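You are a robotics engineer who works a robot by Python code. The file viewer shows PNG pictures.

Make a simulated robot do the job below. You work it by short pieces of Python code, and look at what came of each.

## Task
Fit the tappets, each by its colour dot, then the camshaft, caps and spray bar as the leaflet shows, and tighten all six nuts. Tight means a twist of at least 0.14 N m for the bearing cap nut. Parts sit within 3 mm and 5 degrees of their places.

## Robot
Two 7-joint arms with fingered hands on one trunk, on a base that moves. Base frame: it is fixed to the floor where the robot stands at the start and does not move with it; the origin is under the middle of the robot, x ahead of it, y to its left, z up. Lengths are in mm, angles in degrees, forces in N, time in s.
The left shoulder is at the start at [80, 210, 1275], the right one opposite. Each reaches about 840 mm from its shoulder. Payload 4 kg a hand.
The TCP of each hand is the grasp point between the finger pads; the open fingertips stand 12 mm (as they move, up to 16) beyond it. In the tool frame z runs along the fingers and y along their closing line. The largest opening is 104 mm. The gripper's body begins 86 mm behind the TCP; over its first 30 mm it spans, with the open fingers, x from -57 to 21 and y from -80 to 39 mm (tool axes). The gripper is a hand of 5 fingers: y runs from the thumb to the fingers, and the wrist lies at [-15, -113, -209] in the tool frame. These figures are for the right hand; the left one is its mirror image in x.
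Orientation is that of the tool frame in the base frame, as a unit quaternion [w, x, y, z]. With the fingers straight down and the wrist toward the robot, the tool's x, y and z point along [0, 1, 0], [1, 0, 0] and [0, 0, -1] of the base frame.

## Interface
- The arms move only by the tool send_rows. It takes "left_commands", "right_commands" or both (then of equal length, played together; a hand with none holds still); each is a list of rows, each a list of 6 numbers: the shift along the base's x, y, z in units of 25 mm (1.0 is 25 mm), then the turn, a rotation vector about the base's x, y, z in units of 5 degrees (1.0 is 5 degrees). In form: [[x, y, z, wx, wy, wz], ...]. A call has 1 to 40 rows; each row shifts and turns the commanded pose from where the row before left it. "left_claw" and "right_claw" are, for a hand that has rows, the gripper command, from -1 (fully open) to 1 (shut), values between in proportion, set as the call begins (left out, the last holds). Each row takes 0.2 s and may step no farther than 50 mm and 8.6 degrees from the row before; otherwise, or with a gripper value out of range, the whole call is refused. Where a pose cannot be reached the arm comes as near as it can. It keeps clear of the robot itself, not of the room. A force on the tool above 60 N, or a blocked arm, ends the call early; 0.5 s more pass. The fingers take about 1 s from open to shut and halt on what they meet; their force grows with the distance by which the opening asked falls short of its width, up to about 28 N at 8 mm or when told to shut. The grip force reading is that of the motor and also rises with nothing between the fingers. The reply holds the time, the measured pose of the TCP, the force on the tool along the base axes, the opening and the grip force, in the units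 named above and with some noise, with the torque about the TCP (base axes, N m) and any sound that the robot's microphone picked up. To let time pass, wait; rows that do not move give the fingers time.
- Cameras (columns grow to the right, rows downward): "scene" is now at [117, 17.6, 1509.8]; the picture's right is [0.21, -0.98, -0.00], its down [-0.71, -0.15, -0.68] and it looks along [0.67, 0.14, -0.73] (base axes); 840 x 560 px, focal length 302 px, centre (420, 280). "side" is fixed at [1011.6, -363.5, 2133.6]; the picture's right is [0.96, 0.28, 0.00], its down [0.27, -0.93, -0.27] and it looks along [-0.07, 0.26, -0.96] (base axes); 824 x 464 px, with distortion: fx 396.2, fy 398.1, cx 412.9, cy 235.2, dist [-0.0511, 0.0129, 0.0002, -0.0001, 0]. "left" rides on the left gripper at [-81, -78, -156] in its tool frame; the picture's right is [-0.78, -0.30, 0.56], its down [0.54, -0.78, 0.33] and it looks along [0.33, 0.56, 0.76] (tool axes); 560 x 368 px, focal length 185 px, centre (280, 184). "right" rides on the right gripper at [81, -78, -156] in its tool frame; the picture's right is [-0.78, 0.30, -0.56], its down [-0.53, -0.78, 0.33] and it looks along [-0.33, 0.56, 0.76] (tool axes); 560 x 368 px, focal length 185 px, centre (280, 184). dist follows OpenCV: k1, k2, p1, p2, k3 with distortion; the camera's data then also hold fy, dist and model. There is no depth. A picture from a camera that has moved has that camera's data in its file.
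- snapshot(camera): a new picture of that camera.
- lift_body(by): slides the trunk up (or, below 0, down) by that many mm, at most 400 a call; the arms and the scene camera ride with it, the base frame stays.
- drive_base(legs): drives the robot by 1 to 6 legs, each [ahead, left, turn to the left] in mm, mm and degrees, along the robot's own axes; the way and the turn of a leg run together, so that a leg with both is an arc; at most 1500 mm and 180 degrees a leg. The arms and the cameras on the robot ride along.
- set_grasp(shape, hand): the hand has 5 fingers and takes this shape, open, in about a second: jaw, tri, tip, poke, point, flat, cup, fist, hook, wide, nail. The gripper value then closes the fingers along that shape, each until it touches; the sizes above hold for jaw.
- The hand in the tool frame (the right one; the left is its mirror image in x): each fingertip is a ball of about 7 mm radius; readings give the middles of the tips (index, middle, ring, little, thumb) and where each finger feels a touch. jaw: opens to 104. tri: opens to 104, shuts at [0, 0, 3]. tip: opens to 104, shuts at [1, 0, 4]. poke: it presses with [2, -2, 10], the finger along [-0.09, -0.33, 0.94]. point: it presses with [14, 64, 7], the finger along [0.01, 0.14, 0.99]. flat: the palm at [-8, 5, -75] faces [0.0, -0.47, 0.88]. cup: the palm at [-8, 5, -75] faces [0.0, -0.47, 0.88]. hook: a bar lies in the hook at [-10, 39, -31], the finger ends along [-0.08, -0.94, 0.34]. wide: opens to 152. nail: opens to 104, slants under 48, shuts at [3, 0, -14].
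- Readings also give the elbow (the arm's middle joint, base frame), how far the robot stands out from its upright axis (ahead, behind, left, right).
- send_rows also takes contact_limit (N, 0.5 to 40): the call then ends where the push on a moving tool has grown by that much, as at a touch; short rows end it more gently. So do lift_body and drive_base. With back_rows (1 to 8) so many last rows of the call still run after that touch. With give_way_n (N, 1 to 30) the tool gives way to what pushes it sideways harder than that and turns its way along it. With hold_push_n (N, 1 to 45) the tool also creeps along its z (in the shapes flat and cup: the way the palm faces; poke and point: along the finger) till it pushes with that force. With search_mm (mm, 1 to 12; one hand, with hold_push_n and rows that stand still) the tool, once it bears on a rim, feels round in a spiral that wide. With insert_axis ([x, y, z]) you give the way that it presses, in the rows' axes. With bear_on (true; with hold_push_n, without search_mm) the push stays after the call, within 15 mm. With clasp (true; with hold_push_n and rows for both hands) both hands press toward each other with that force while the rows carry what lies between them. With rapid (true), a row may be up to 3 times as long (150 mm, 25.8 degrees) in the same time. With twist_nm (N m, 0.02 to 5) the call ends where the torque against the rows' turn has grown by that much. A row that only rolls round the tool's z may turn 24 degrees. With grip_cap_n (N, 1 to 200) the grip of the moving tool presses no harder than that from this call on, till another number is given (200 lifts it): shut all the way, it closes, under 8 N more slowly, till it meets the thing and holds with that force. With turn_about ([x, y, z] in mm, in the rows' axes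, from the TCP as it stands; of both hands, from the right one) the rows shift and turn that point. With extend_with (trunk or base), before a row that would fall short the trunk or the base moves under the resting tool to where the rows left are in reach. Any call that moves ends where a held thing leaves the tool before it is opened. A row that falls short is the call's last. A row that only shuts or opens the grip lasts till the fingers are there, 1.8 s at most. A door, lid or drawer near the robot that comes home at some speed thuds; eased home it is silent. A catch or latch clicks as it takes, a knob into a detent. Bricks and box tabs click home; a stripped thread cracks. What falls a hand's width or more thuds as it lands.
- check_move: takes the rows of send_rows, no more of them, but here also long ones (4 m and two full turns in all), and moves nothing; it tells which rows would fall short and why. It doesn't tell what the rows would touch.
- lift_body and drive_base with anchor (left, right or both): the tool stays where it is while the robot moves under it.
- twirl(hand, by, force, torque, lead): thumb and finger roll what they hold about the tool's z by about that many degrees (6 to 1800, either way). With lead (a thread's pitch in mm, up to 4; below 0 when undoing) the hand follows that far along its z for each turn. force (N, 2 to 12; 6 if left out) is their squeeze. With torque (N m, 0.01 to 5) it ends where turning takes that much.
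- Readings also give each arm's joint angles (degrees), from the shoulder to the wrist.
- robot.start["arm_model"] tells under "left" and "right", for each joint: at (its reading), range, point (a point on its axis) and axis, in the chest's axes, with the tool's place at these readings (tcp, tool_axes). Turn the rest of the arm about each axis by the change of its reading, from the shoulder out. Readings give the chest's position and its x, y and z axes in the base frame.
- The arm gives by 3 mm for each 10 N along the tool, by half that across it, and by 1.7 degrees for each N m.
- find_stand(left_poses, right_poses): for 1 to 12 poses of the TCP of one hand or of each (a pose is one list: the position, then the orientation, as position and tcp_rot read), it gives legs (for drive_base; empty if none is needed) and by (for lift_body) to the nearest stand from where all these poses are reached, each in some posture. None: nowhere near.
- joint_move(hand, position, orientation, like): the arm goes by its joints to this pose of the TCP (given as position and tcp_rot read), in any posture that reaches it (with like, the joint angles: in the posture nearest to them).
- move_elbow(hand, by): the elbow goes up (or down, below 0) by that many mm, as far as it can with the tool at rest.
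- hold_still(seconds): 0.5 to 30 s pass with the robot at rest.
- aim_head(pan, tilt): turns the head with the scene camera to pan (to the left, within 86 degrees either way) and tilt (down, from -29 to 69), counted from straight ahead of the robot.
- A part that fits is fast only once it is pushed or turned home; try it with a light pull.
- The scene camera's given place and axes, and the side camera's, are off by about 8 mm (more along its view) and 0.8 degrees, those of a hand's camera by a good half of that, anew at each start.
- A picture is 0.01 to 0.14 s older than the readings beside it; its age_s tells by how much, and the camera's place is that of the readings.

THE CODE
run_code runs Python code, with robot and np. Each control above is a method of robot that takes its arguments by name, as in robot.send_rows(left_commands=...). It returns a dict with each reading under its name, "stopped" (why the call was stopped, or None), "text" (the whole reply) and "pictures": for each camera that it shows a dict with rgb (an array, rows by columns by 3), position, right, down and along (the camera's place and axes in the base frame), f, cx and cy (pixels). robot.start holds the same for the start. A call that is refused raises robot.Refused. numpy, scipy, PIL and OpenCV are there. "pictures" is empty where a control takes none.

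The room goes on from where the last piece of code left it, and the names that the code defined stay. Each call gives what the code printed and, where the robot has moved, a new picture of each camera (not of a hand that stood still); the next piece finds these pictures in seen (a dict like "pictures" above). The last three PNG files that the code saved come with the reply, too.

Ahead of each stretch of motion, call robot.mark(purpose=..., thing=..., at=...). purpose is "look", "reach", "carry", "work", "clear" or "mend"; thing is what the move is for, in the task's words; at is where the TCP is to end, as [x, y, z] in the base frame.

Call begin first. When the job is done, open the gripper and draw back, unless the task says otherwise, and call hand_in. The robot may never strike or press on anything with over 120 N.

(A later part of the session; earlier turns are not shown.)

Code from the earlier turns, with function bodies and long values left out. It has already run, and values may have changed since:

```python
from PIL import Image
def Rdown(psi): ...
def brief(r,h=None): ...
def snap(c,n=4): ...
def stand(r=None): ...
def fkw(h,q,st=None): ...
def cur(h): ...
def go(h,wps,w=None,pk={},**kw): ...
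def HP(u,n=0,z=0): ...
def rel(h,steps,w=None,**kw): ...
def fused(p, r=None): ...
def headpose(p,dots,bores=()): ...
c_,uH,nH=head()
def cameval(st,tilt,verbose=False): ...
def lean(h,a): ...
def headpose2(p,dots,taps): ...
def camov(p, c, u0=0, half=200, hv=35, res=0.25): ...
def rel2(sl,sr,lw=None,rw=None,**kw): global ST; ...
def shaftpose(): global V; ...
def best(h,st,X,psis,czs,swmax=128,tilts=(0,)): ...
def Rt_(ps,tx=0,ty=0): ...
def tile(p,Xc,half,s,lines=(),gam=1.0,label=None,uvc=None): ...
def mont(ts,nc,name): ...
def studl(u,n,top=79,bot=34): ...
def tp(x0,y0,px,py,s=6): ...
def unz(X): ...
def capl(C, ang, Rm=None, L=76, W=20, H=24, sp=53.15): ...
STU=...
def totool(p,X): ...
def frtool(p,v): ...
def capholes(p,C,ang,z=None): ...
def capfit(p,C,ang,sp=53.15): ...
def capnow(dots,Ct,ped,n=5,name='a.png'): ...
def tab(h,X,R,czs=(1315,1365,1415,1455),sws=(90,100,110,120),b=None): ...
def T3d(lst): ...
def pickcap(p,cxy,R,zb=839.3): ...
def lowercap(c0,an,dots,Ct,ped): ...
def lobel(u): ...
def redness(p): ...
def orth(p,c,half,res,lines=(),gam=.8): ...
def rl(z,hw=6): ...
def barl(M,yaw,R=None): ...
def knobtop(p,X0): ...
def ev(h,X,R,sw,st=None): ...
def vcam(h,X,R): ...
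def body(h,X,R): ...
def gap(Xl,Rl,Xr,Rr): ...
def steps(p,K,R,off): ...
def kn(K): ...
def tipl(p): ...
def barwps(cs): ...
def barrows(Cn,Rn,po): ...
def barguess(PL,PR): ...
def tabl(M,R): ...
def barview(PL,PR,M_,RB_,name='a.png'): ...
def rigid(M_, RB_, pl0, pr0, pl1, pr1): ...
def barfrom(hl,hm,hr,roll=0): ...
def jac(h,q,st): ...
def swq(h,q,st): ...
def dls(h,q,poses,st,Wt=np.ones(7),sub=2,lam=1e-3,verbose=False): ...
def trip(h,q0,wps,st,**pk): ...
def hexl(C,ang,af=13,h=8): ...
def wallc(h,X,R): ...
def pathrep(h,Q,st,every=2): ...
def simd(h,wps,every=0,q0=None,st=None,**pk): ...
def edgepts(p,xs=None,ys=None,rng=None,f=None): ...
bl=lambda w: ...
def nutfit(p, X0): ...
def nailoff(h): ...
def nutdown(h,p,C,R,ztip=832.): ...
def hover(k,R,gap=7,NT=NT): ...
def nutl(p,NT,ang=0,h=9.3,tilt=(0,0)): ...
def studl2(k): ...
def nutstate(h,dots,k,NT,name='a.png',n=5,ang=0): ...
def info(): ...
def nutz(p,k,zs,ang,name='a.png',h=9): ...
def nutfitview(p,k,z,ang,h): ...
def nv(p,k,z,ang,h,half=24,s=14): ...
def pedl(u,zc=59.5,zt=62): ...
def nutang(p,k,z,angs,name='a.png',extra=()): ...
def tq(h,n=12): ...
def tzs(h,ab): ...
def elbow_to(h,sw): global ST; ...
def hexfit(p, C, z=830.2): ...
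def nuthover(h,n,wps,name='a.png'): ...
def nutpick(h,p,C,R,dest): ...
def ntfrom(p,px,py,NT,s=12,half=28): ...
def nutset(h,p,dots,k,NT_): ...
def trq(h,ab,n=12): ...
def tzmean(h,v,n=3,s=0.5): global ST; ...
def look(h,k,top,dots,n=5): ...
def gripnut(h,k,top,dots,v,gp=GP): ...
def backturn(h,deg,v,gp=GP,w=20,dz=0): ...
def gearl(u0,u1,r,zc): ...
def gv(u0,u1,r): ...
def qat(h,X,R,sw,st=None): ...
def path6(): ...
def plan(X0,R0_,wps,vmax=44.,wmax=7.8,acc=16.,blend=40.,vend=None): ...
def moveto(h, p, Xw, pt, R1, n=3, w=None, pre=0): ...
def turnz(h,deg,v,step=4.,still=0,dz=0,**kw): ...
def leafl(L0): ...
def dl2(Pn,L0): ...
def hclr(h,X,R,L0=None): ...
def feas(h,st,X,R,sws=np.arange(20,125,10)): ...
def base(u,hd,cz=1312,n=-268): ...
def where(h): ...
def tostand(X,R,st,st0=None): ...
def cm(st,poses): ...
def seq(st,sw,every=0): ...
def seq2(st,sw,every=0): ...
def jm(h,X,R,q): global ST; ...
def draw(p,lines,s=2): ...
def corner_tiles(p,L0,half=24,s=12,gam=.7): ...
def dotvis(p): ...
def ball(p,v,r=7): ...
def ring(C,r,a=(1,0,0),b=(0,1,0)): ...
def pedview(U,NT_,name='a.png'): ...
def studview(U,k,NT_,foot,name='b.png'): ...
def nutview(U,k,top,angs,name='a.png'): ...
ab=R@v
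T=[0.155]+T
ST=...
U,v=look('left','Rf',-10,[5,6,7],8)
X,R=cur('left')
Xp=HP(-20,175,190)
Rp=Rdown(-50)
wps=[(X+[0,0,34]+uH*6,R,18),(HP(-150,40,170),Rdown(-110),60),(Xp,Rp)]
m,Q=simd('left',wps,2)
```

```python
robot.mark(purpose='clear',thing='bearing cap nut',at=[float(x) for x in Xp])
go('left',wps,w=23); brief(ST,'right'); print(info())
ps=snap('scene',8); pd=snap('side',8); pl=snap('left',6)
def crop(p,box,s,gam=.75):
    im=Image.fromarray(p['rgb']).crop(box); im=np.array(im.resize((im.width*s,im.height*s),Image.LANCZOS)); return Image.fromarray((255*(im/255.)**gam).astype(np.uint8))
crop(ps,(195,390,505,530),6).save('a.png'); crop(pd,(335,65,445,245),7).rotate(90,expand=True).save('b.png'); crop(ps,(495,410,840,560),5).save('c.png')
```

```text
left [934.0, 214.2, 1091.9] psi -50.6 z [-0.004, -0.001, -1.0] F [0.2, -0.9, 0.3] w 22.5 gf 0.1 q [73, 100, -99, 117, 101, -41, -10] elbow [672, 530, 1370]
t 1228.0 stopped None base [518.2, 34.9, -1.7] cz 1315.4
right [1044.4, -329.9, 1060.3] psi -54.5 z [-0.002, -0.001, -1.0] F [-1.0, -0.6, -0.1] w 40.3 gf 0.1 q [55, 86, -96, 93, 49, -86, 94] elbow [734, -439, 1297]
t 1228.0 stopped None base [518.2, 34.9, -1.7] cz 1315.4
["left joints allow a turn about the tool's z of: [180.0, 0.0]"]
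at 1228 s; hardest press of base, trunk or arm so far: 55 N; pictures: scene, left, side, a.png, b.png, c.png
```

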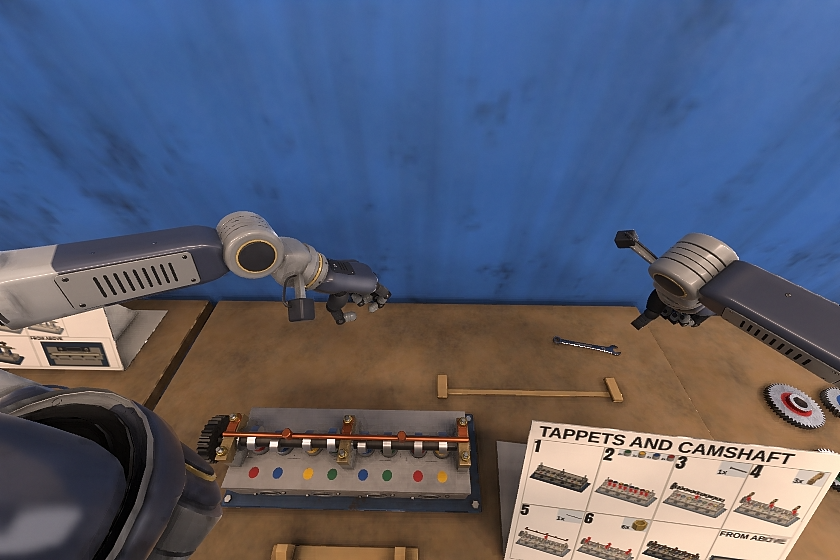

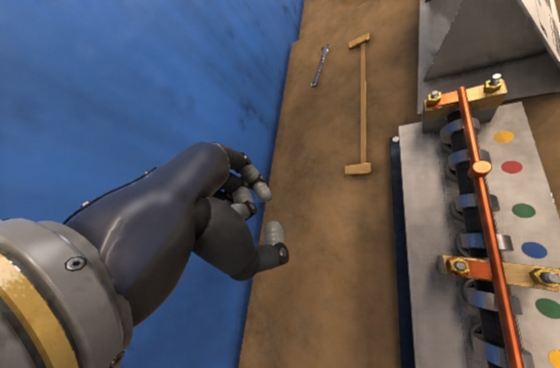

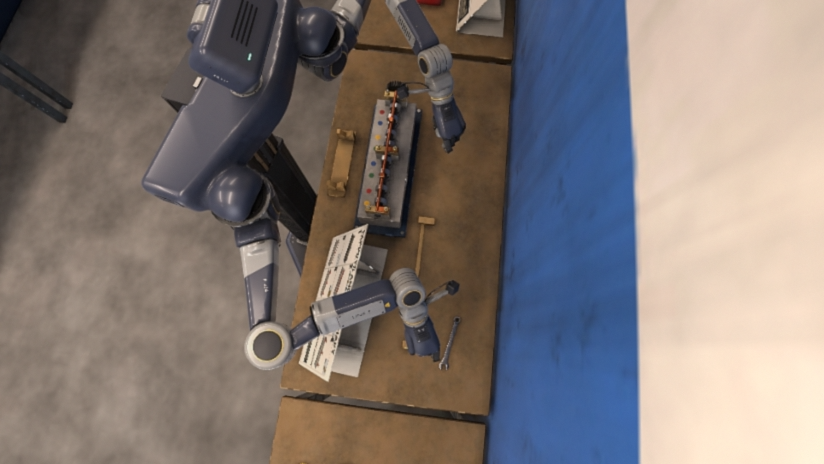

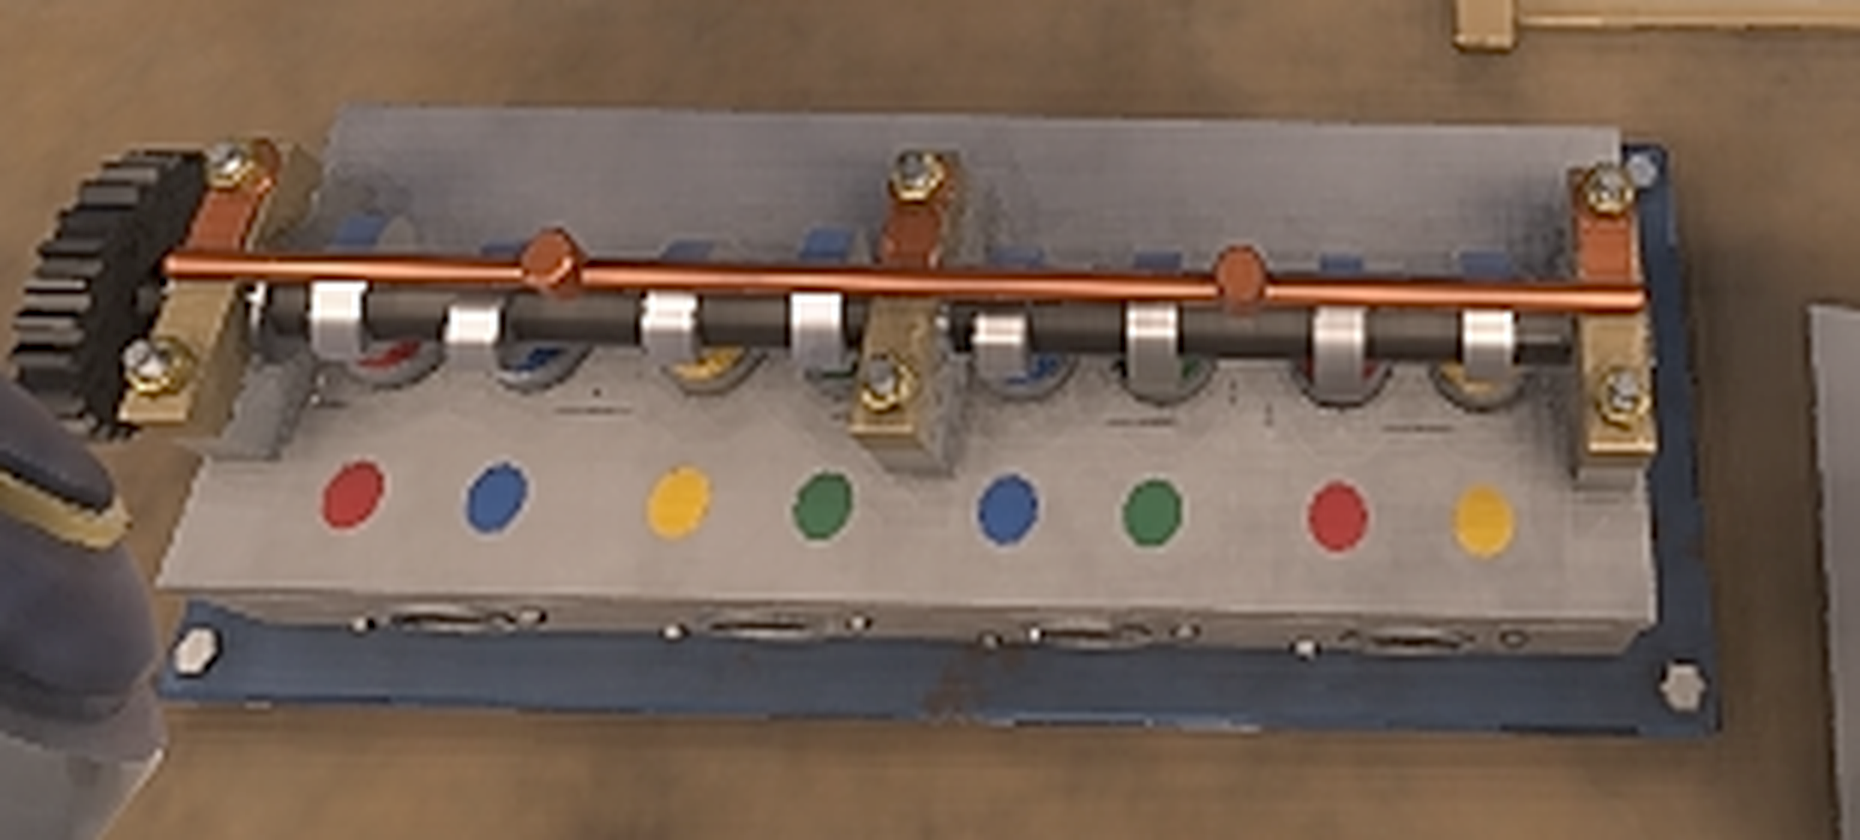

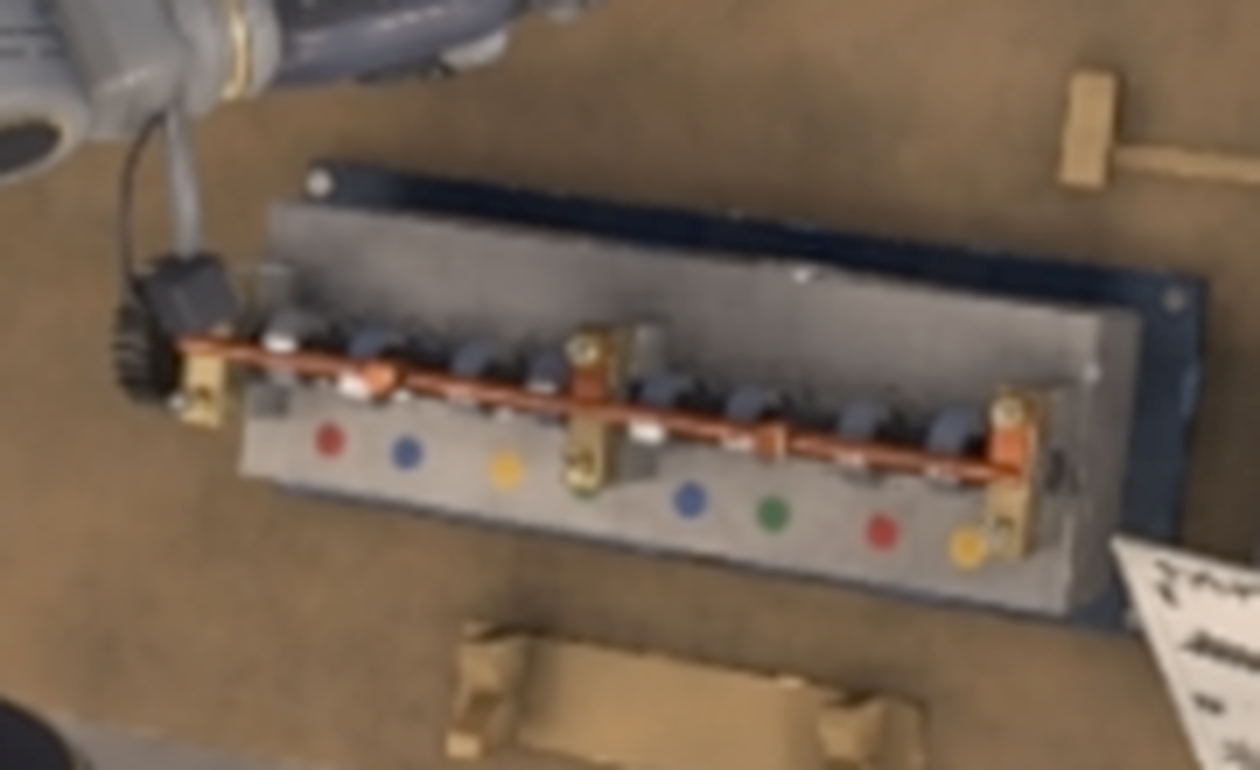

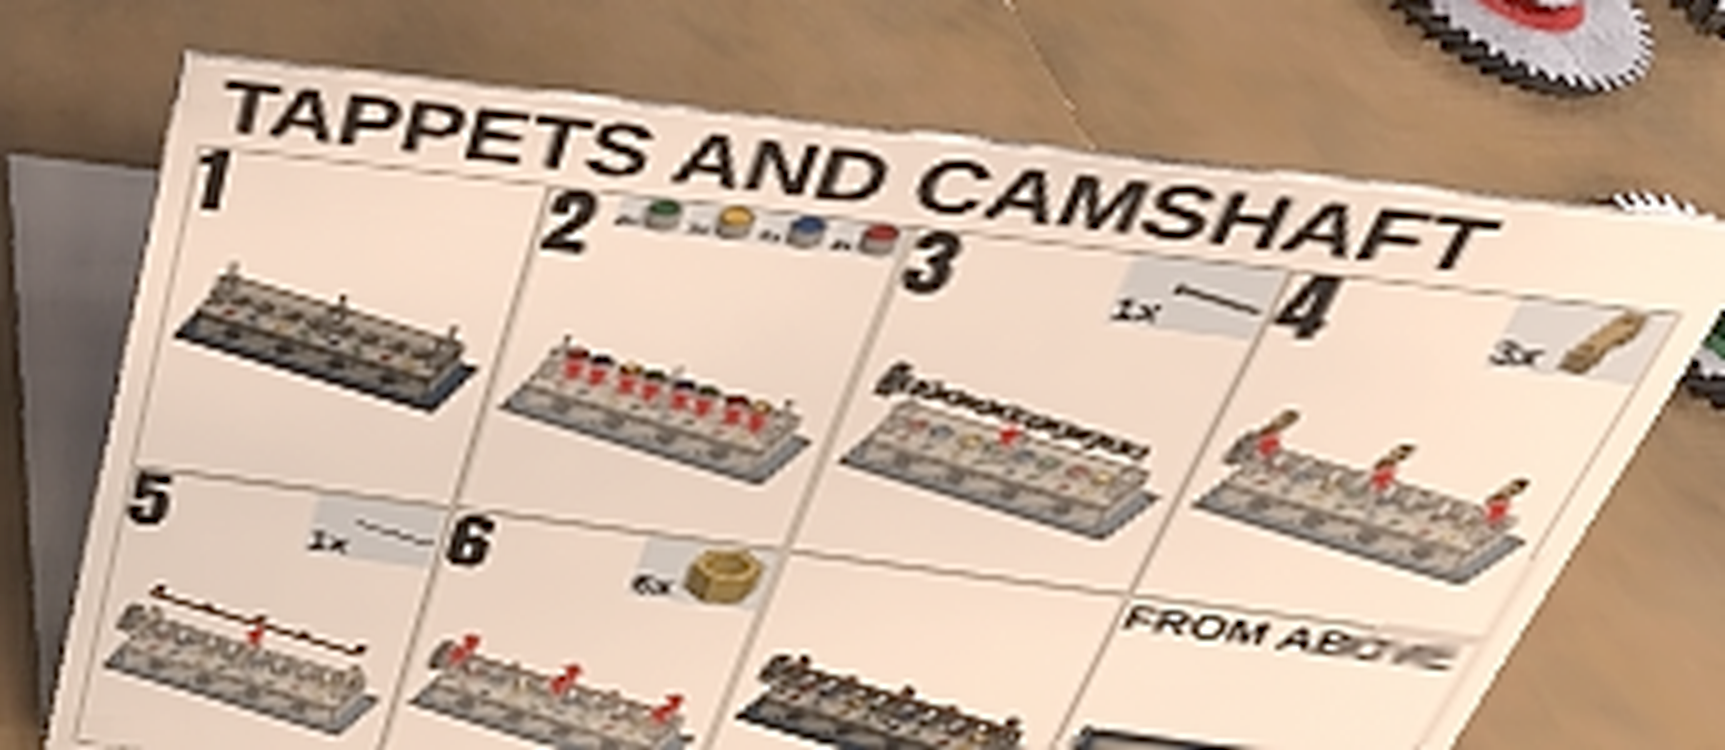

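```python
fused(pl); e=headpose(pl,[4,5,6,7]); print(e)
ts=[]
for k,top,a in (('Rr',-5.7,-50),('Rf',-10,-116),('Mr',-5.7,0),('Mf',-10,0)):
    ts.append(tile(pl,STU[k]+[0,0,top],15,15,[],.7))
for k,top,a in (('Rr',-5.7,-50),('Rf',-10,-116),('Mr',-5.7,0),('Mf',-10,0)):
    ts.append(tile(pl,STU[k]+[0,0,top],15,15,[ring(STU[k]+[0,0,top],7),(ring(STU[k]+[0,0,top-9.3],7),(255,0,255))]+studl2(k),.7))
mont(ts,4,'a.png')
s0=robot.start['pictures']['side']['rgb']; s1=pd['rgb']
im=np.hstack([s0[0:464,250:540],s1[0:464,250:540]]); Image.fromarray(im).resize((im.shape[1]*3,im.shape[0]*3),Image.LANCZOS).save('b.png')
```

```text
(array([ 1.43,  0.39,  1.17, -0.  ,  0.02,  0.13]), 0.06)
at 1228 s; hardest press of base, trunk or arm so far: 55 N; pictures: a.png, b.png
```

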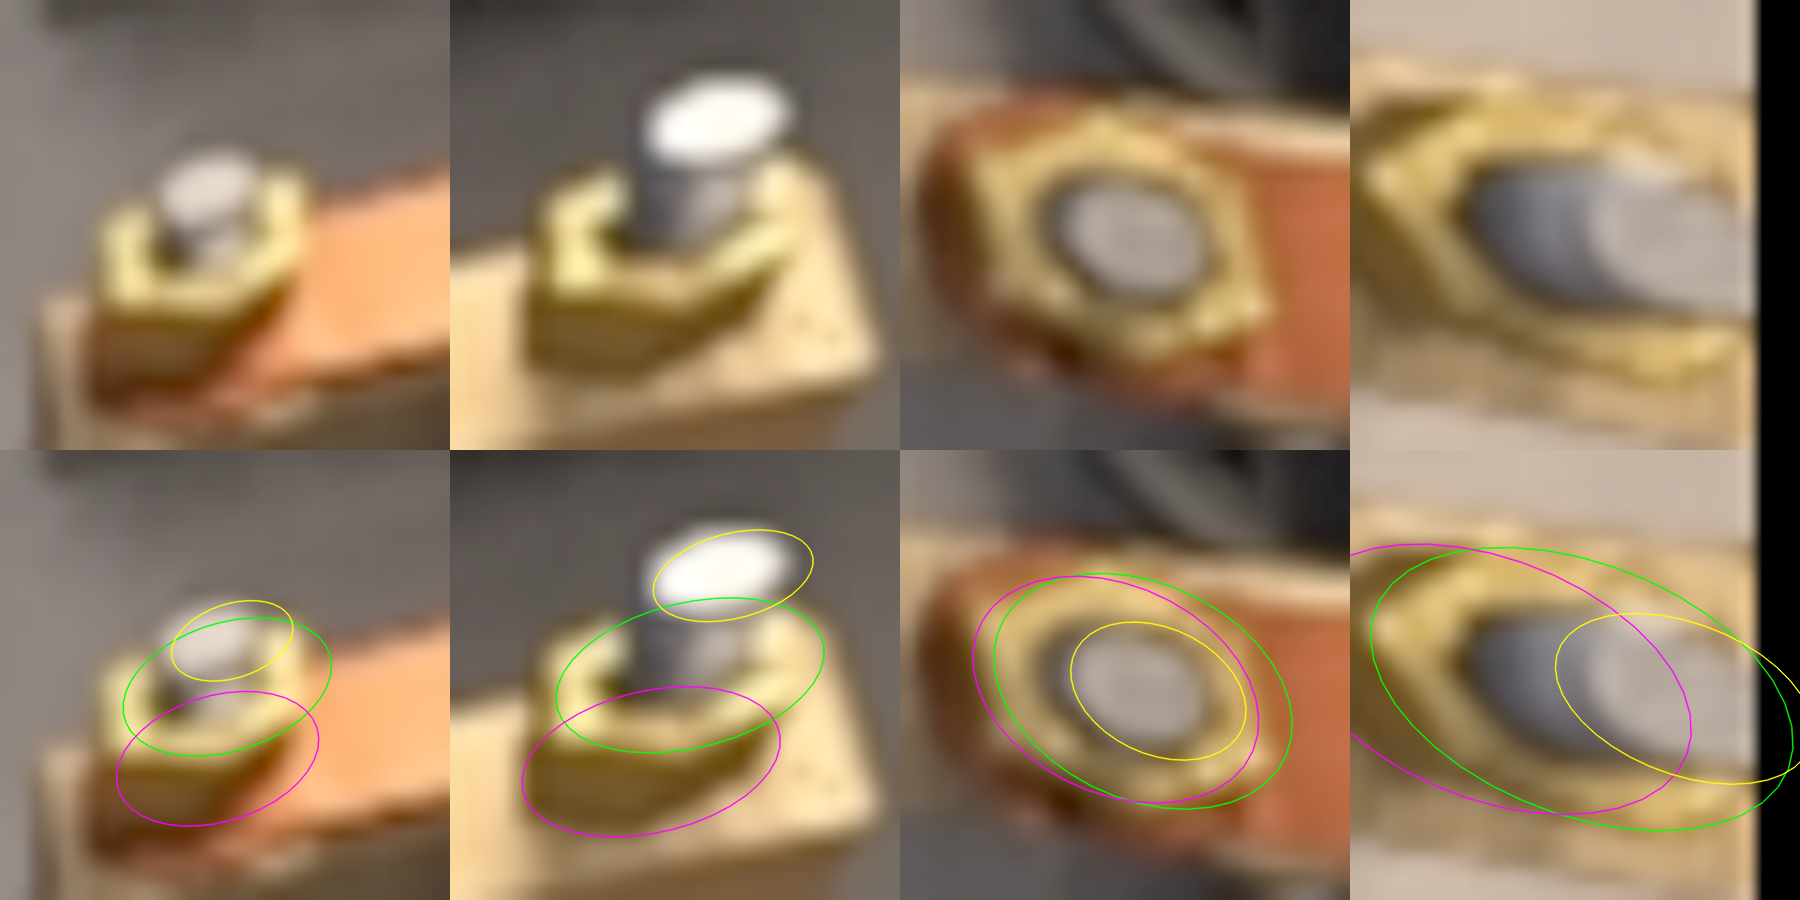

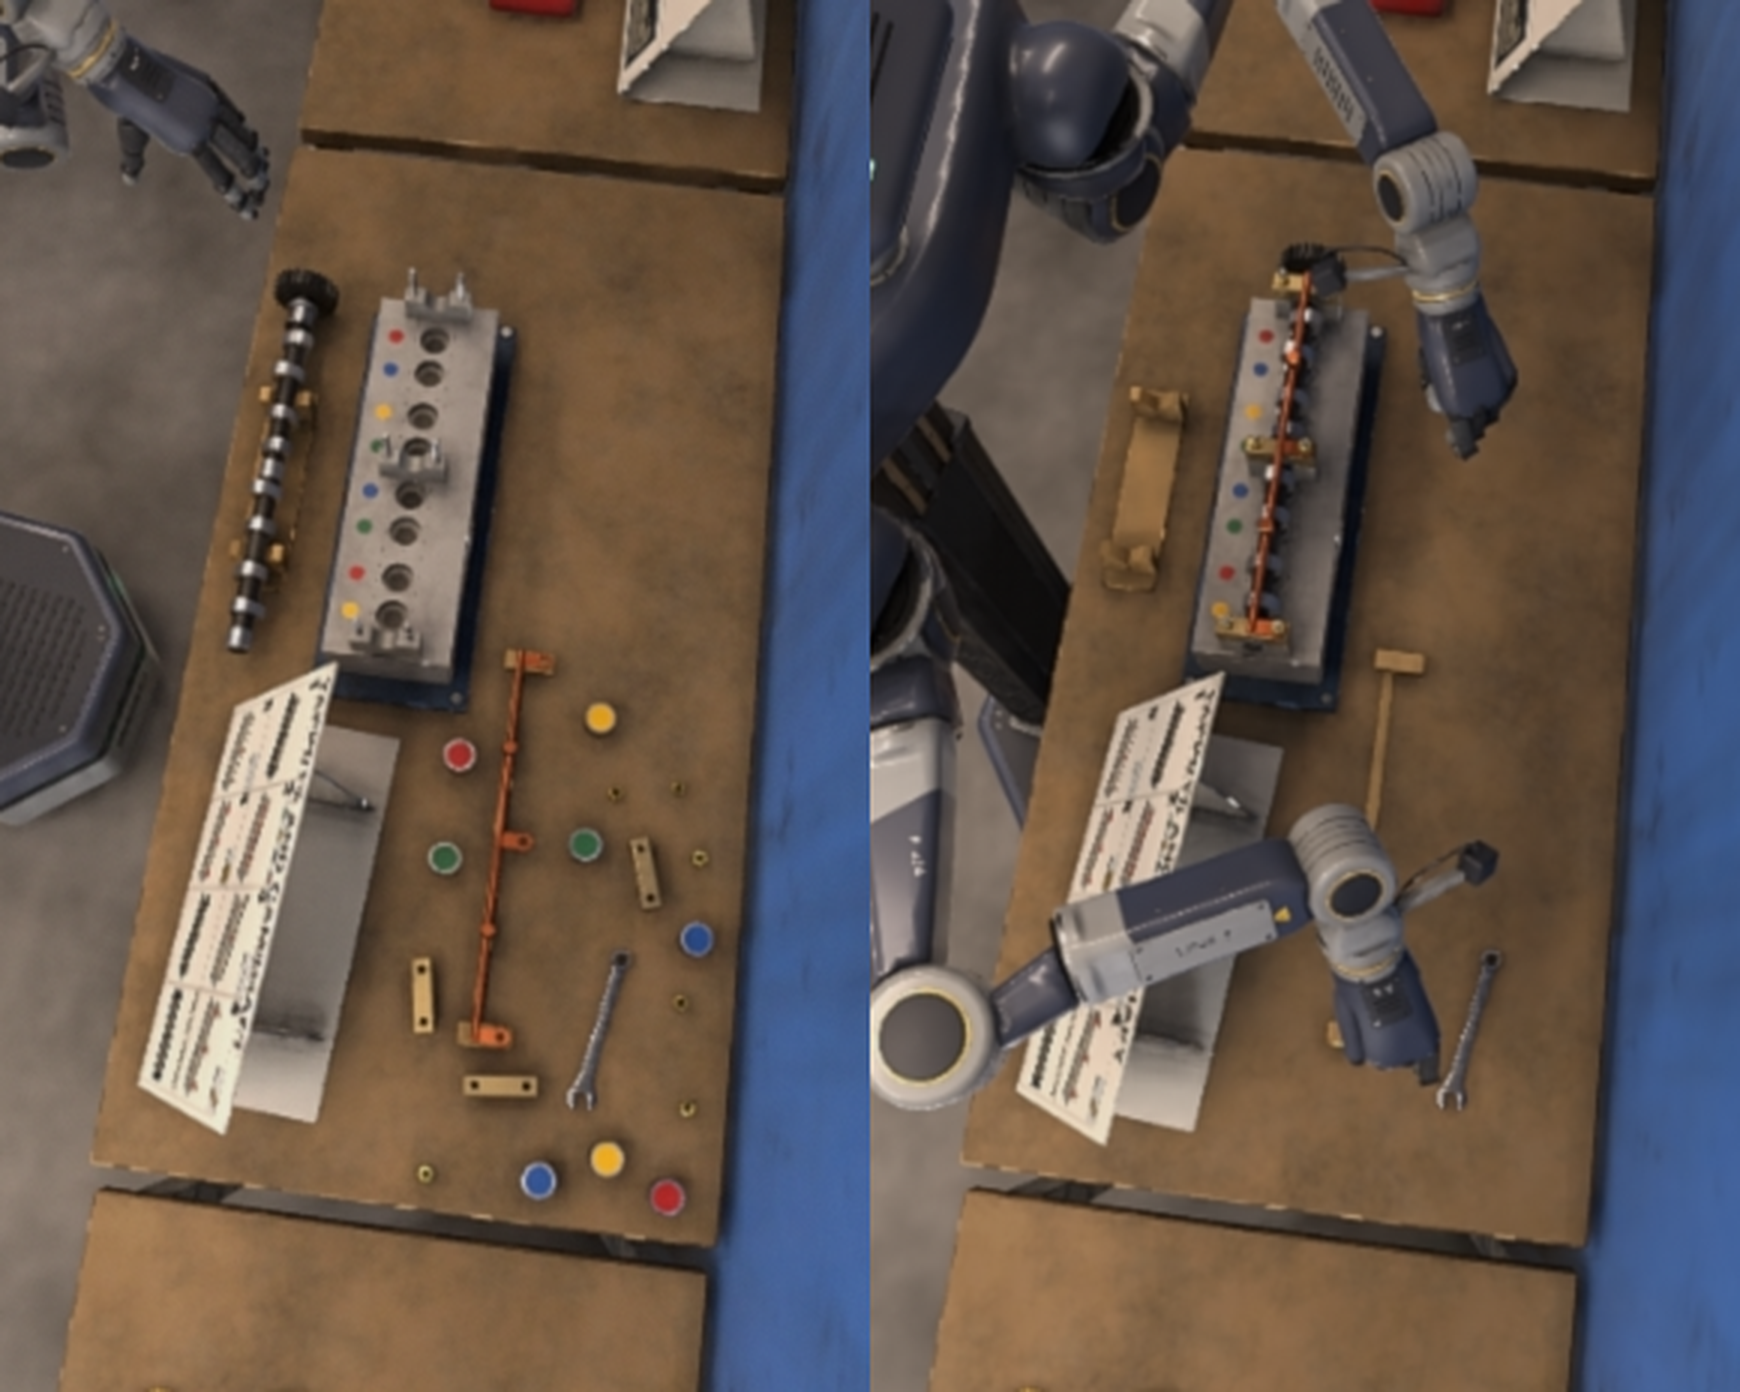

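Request:
hand_in()

```text
Handed in.
```

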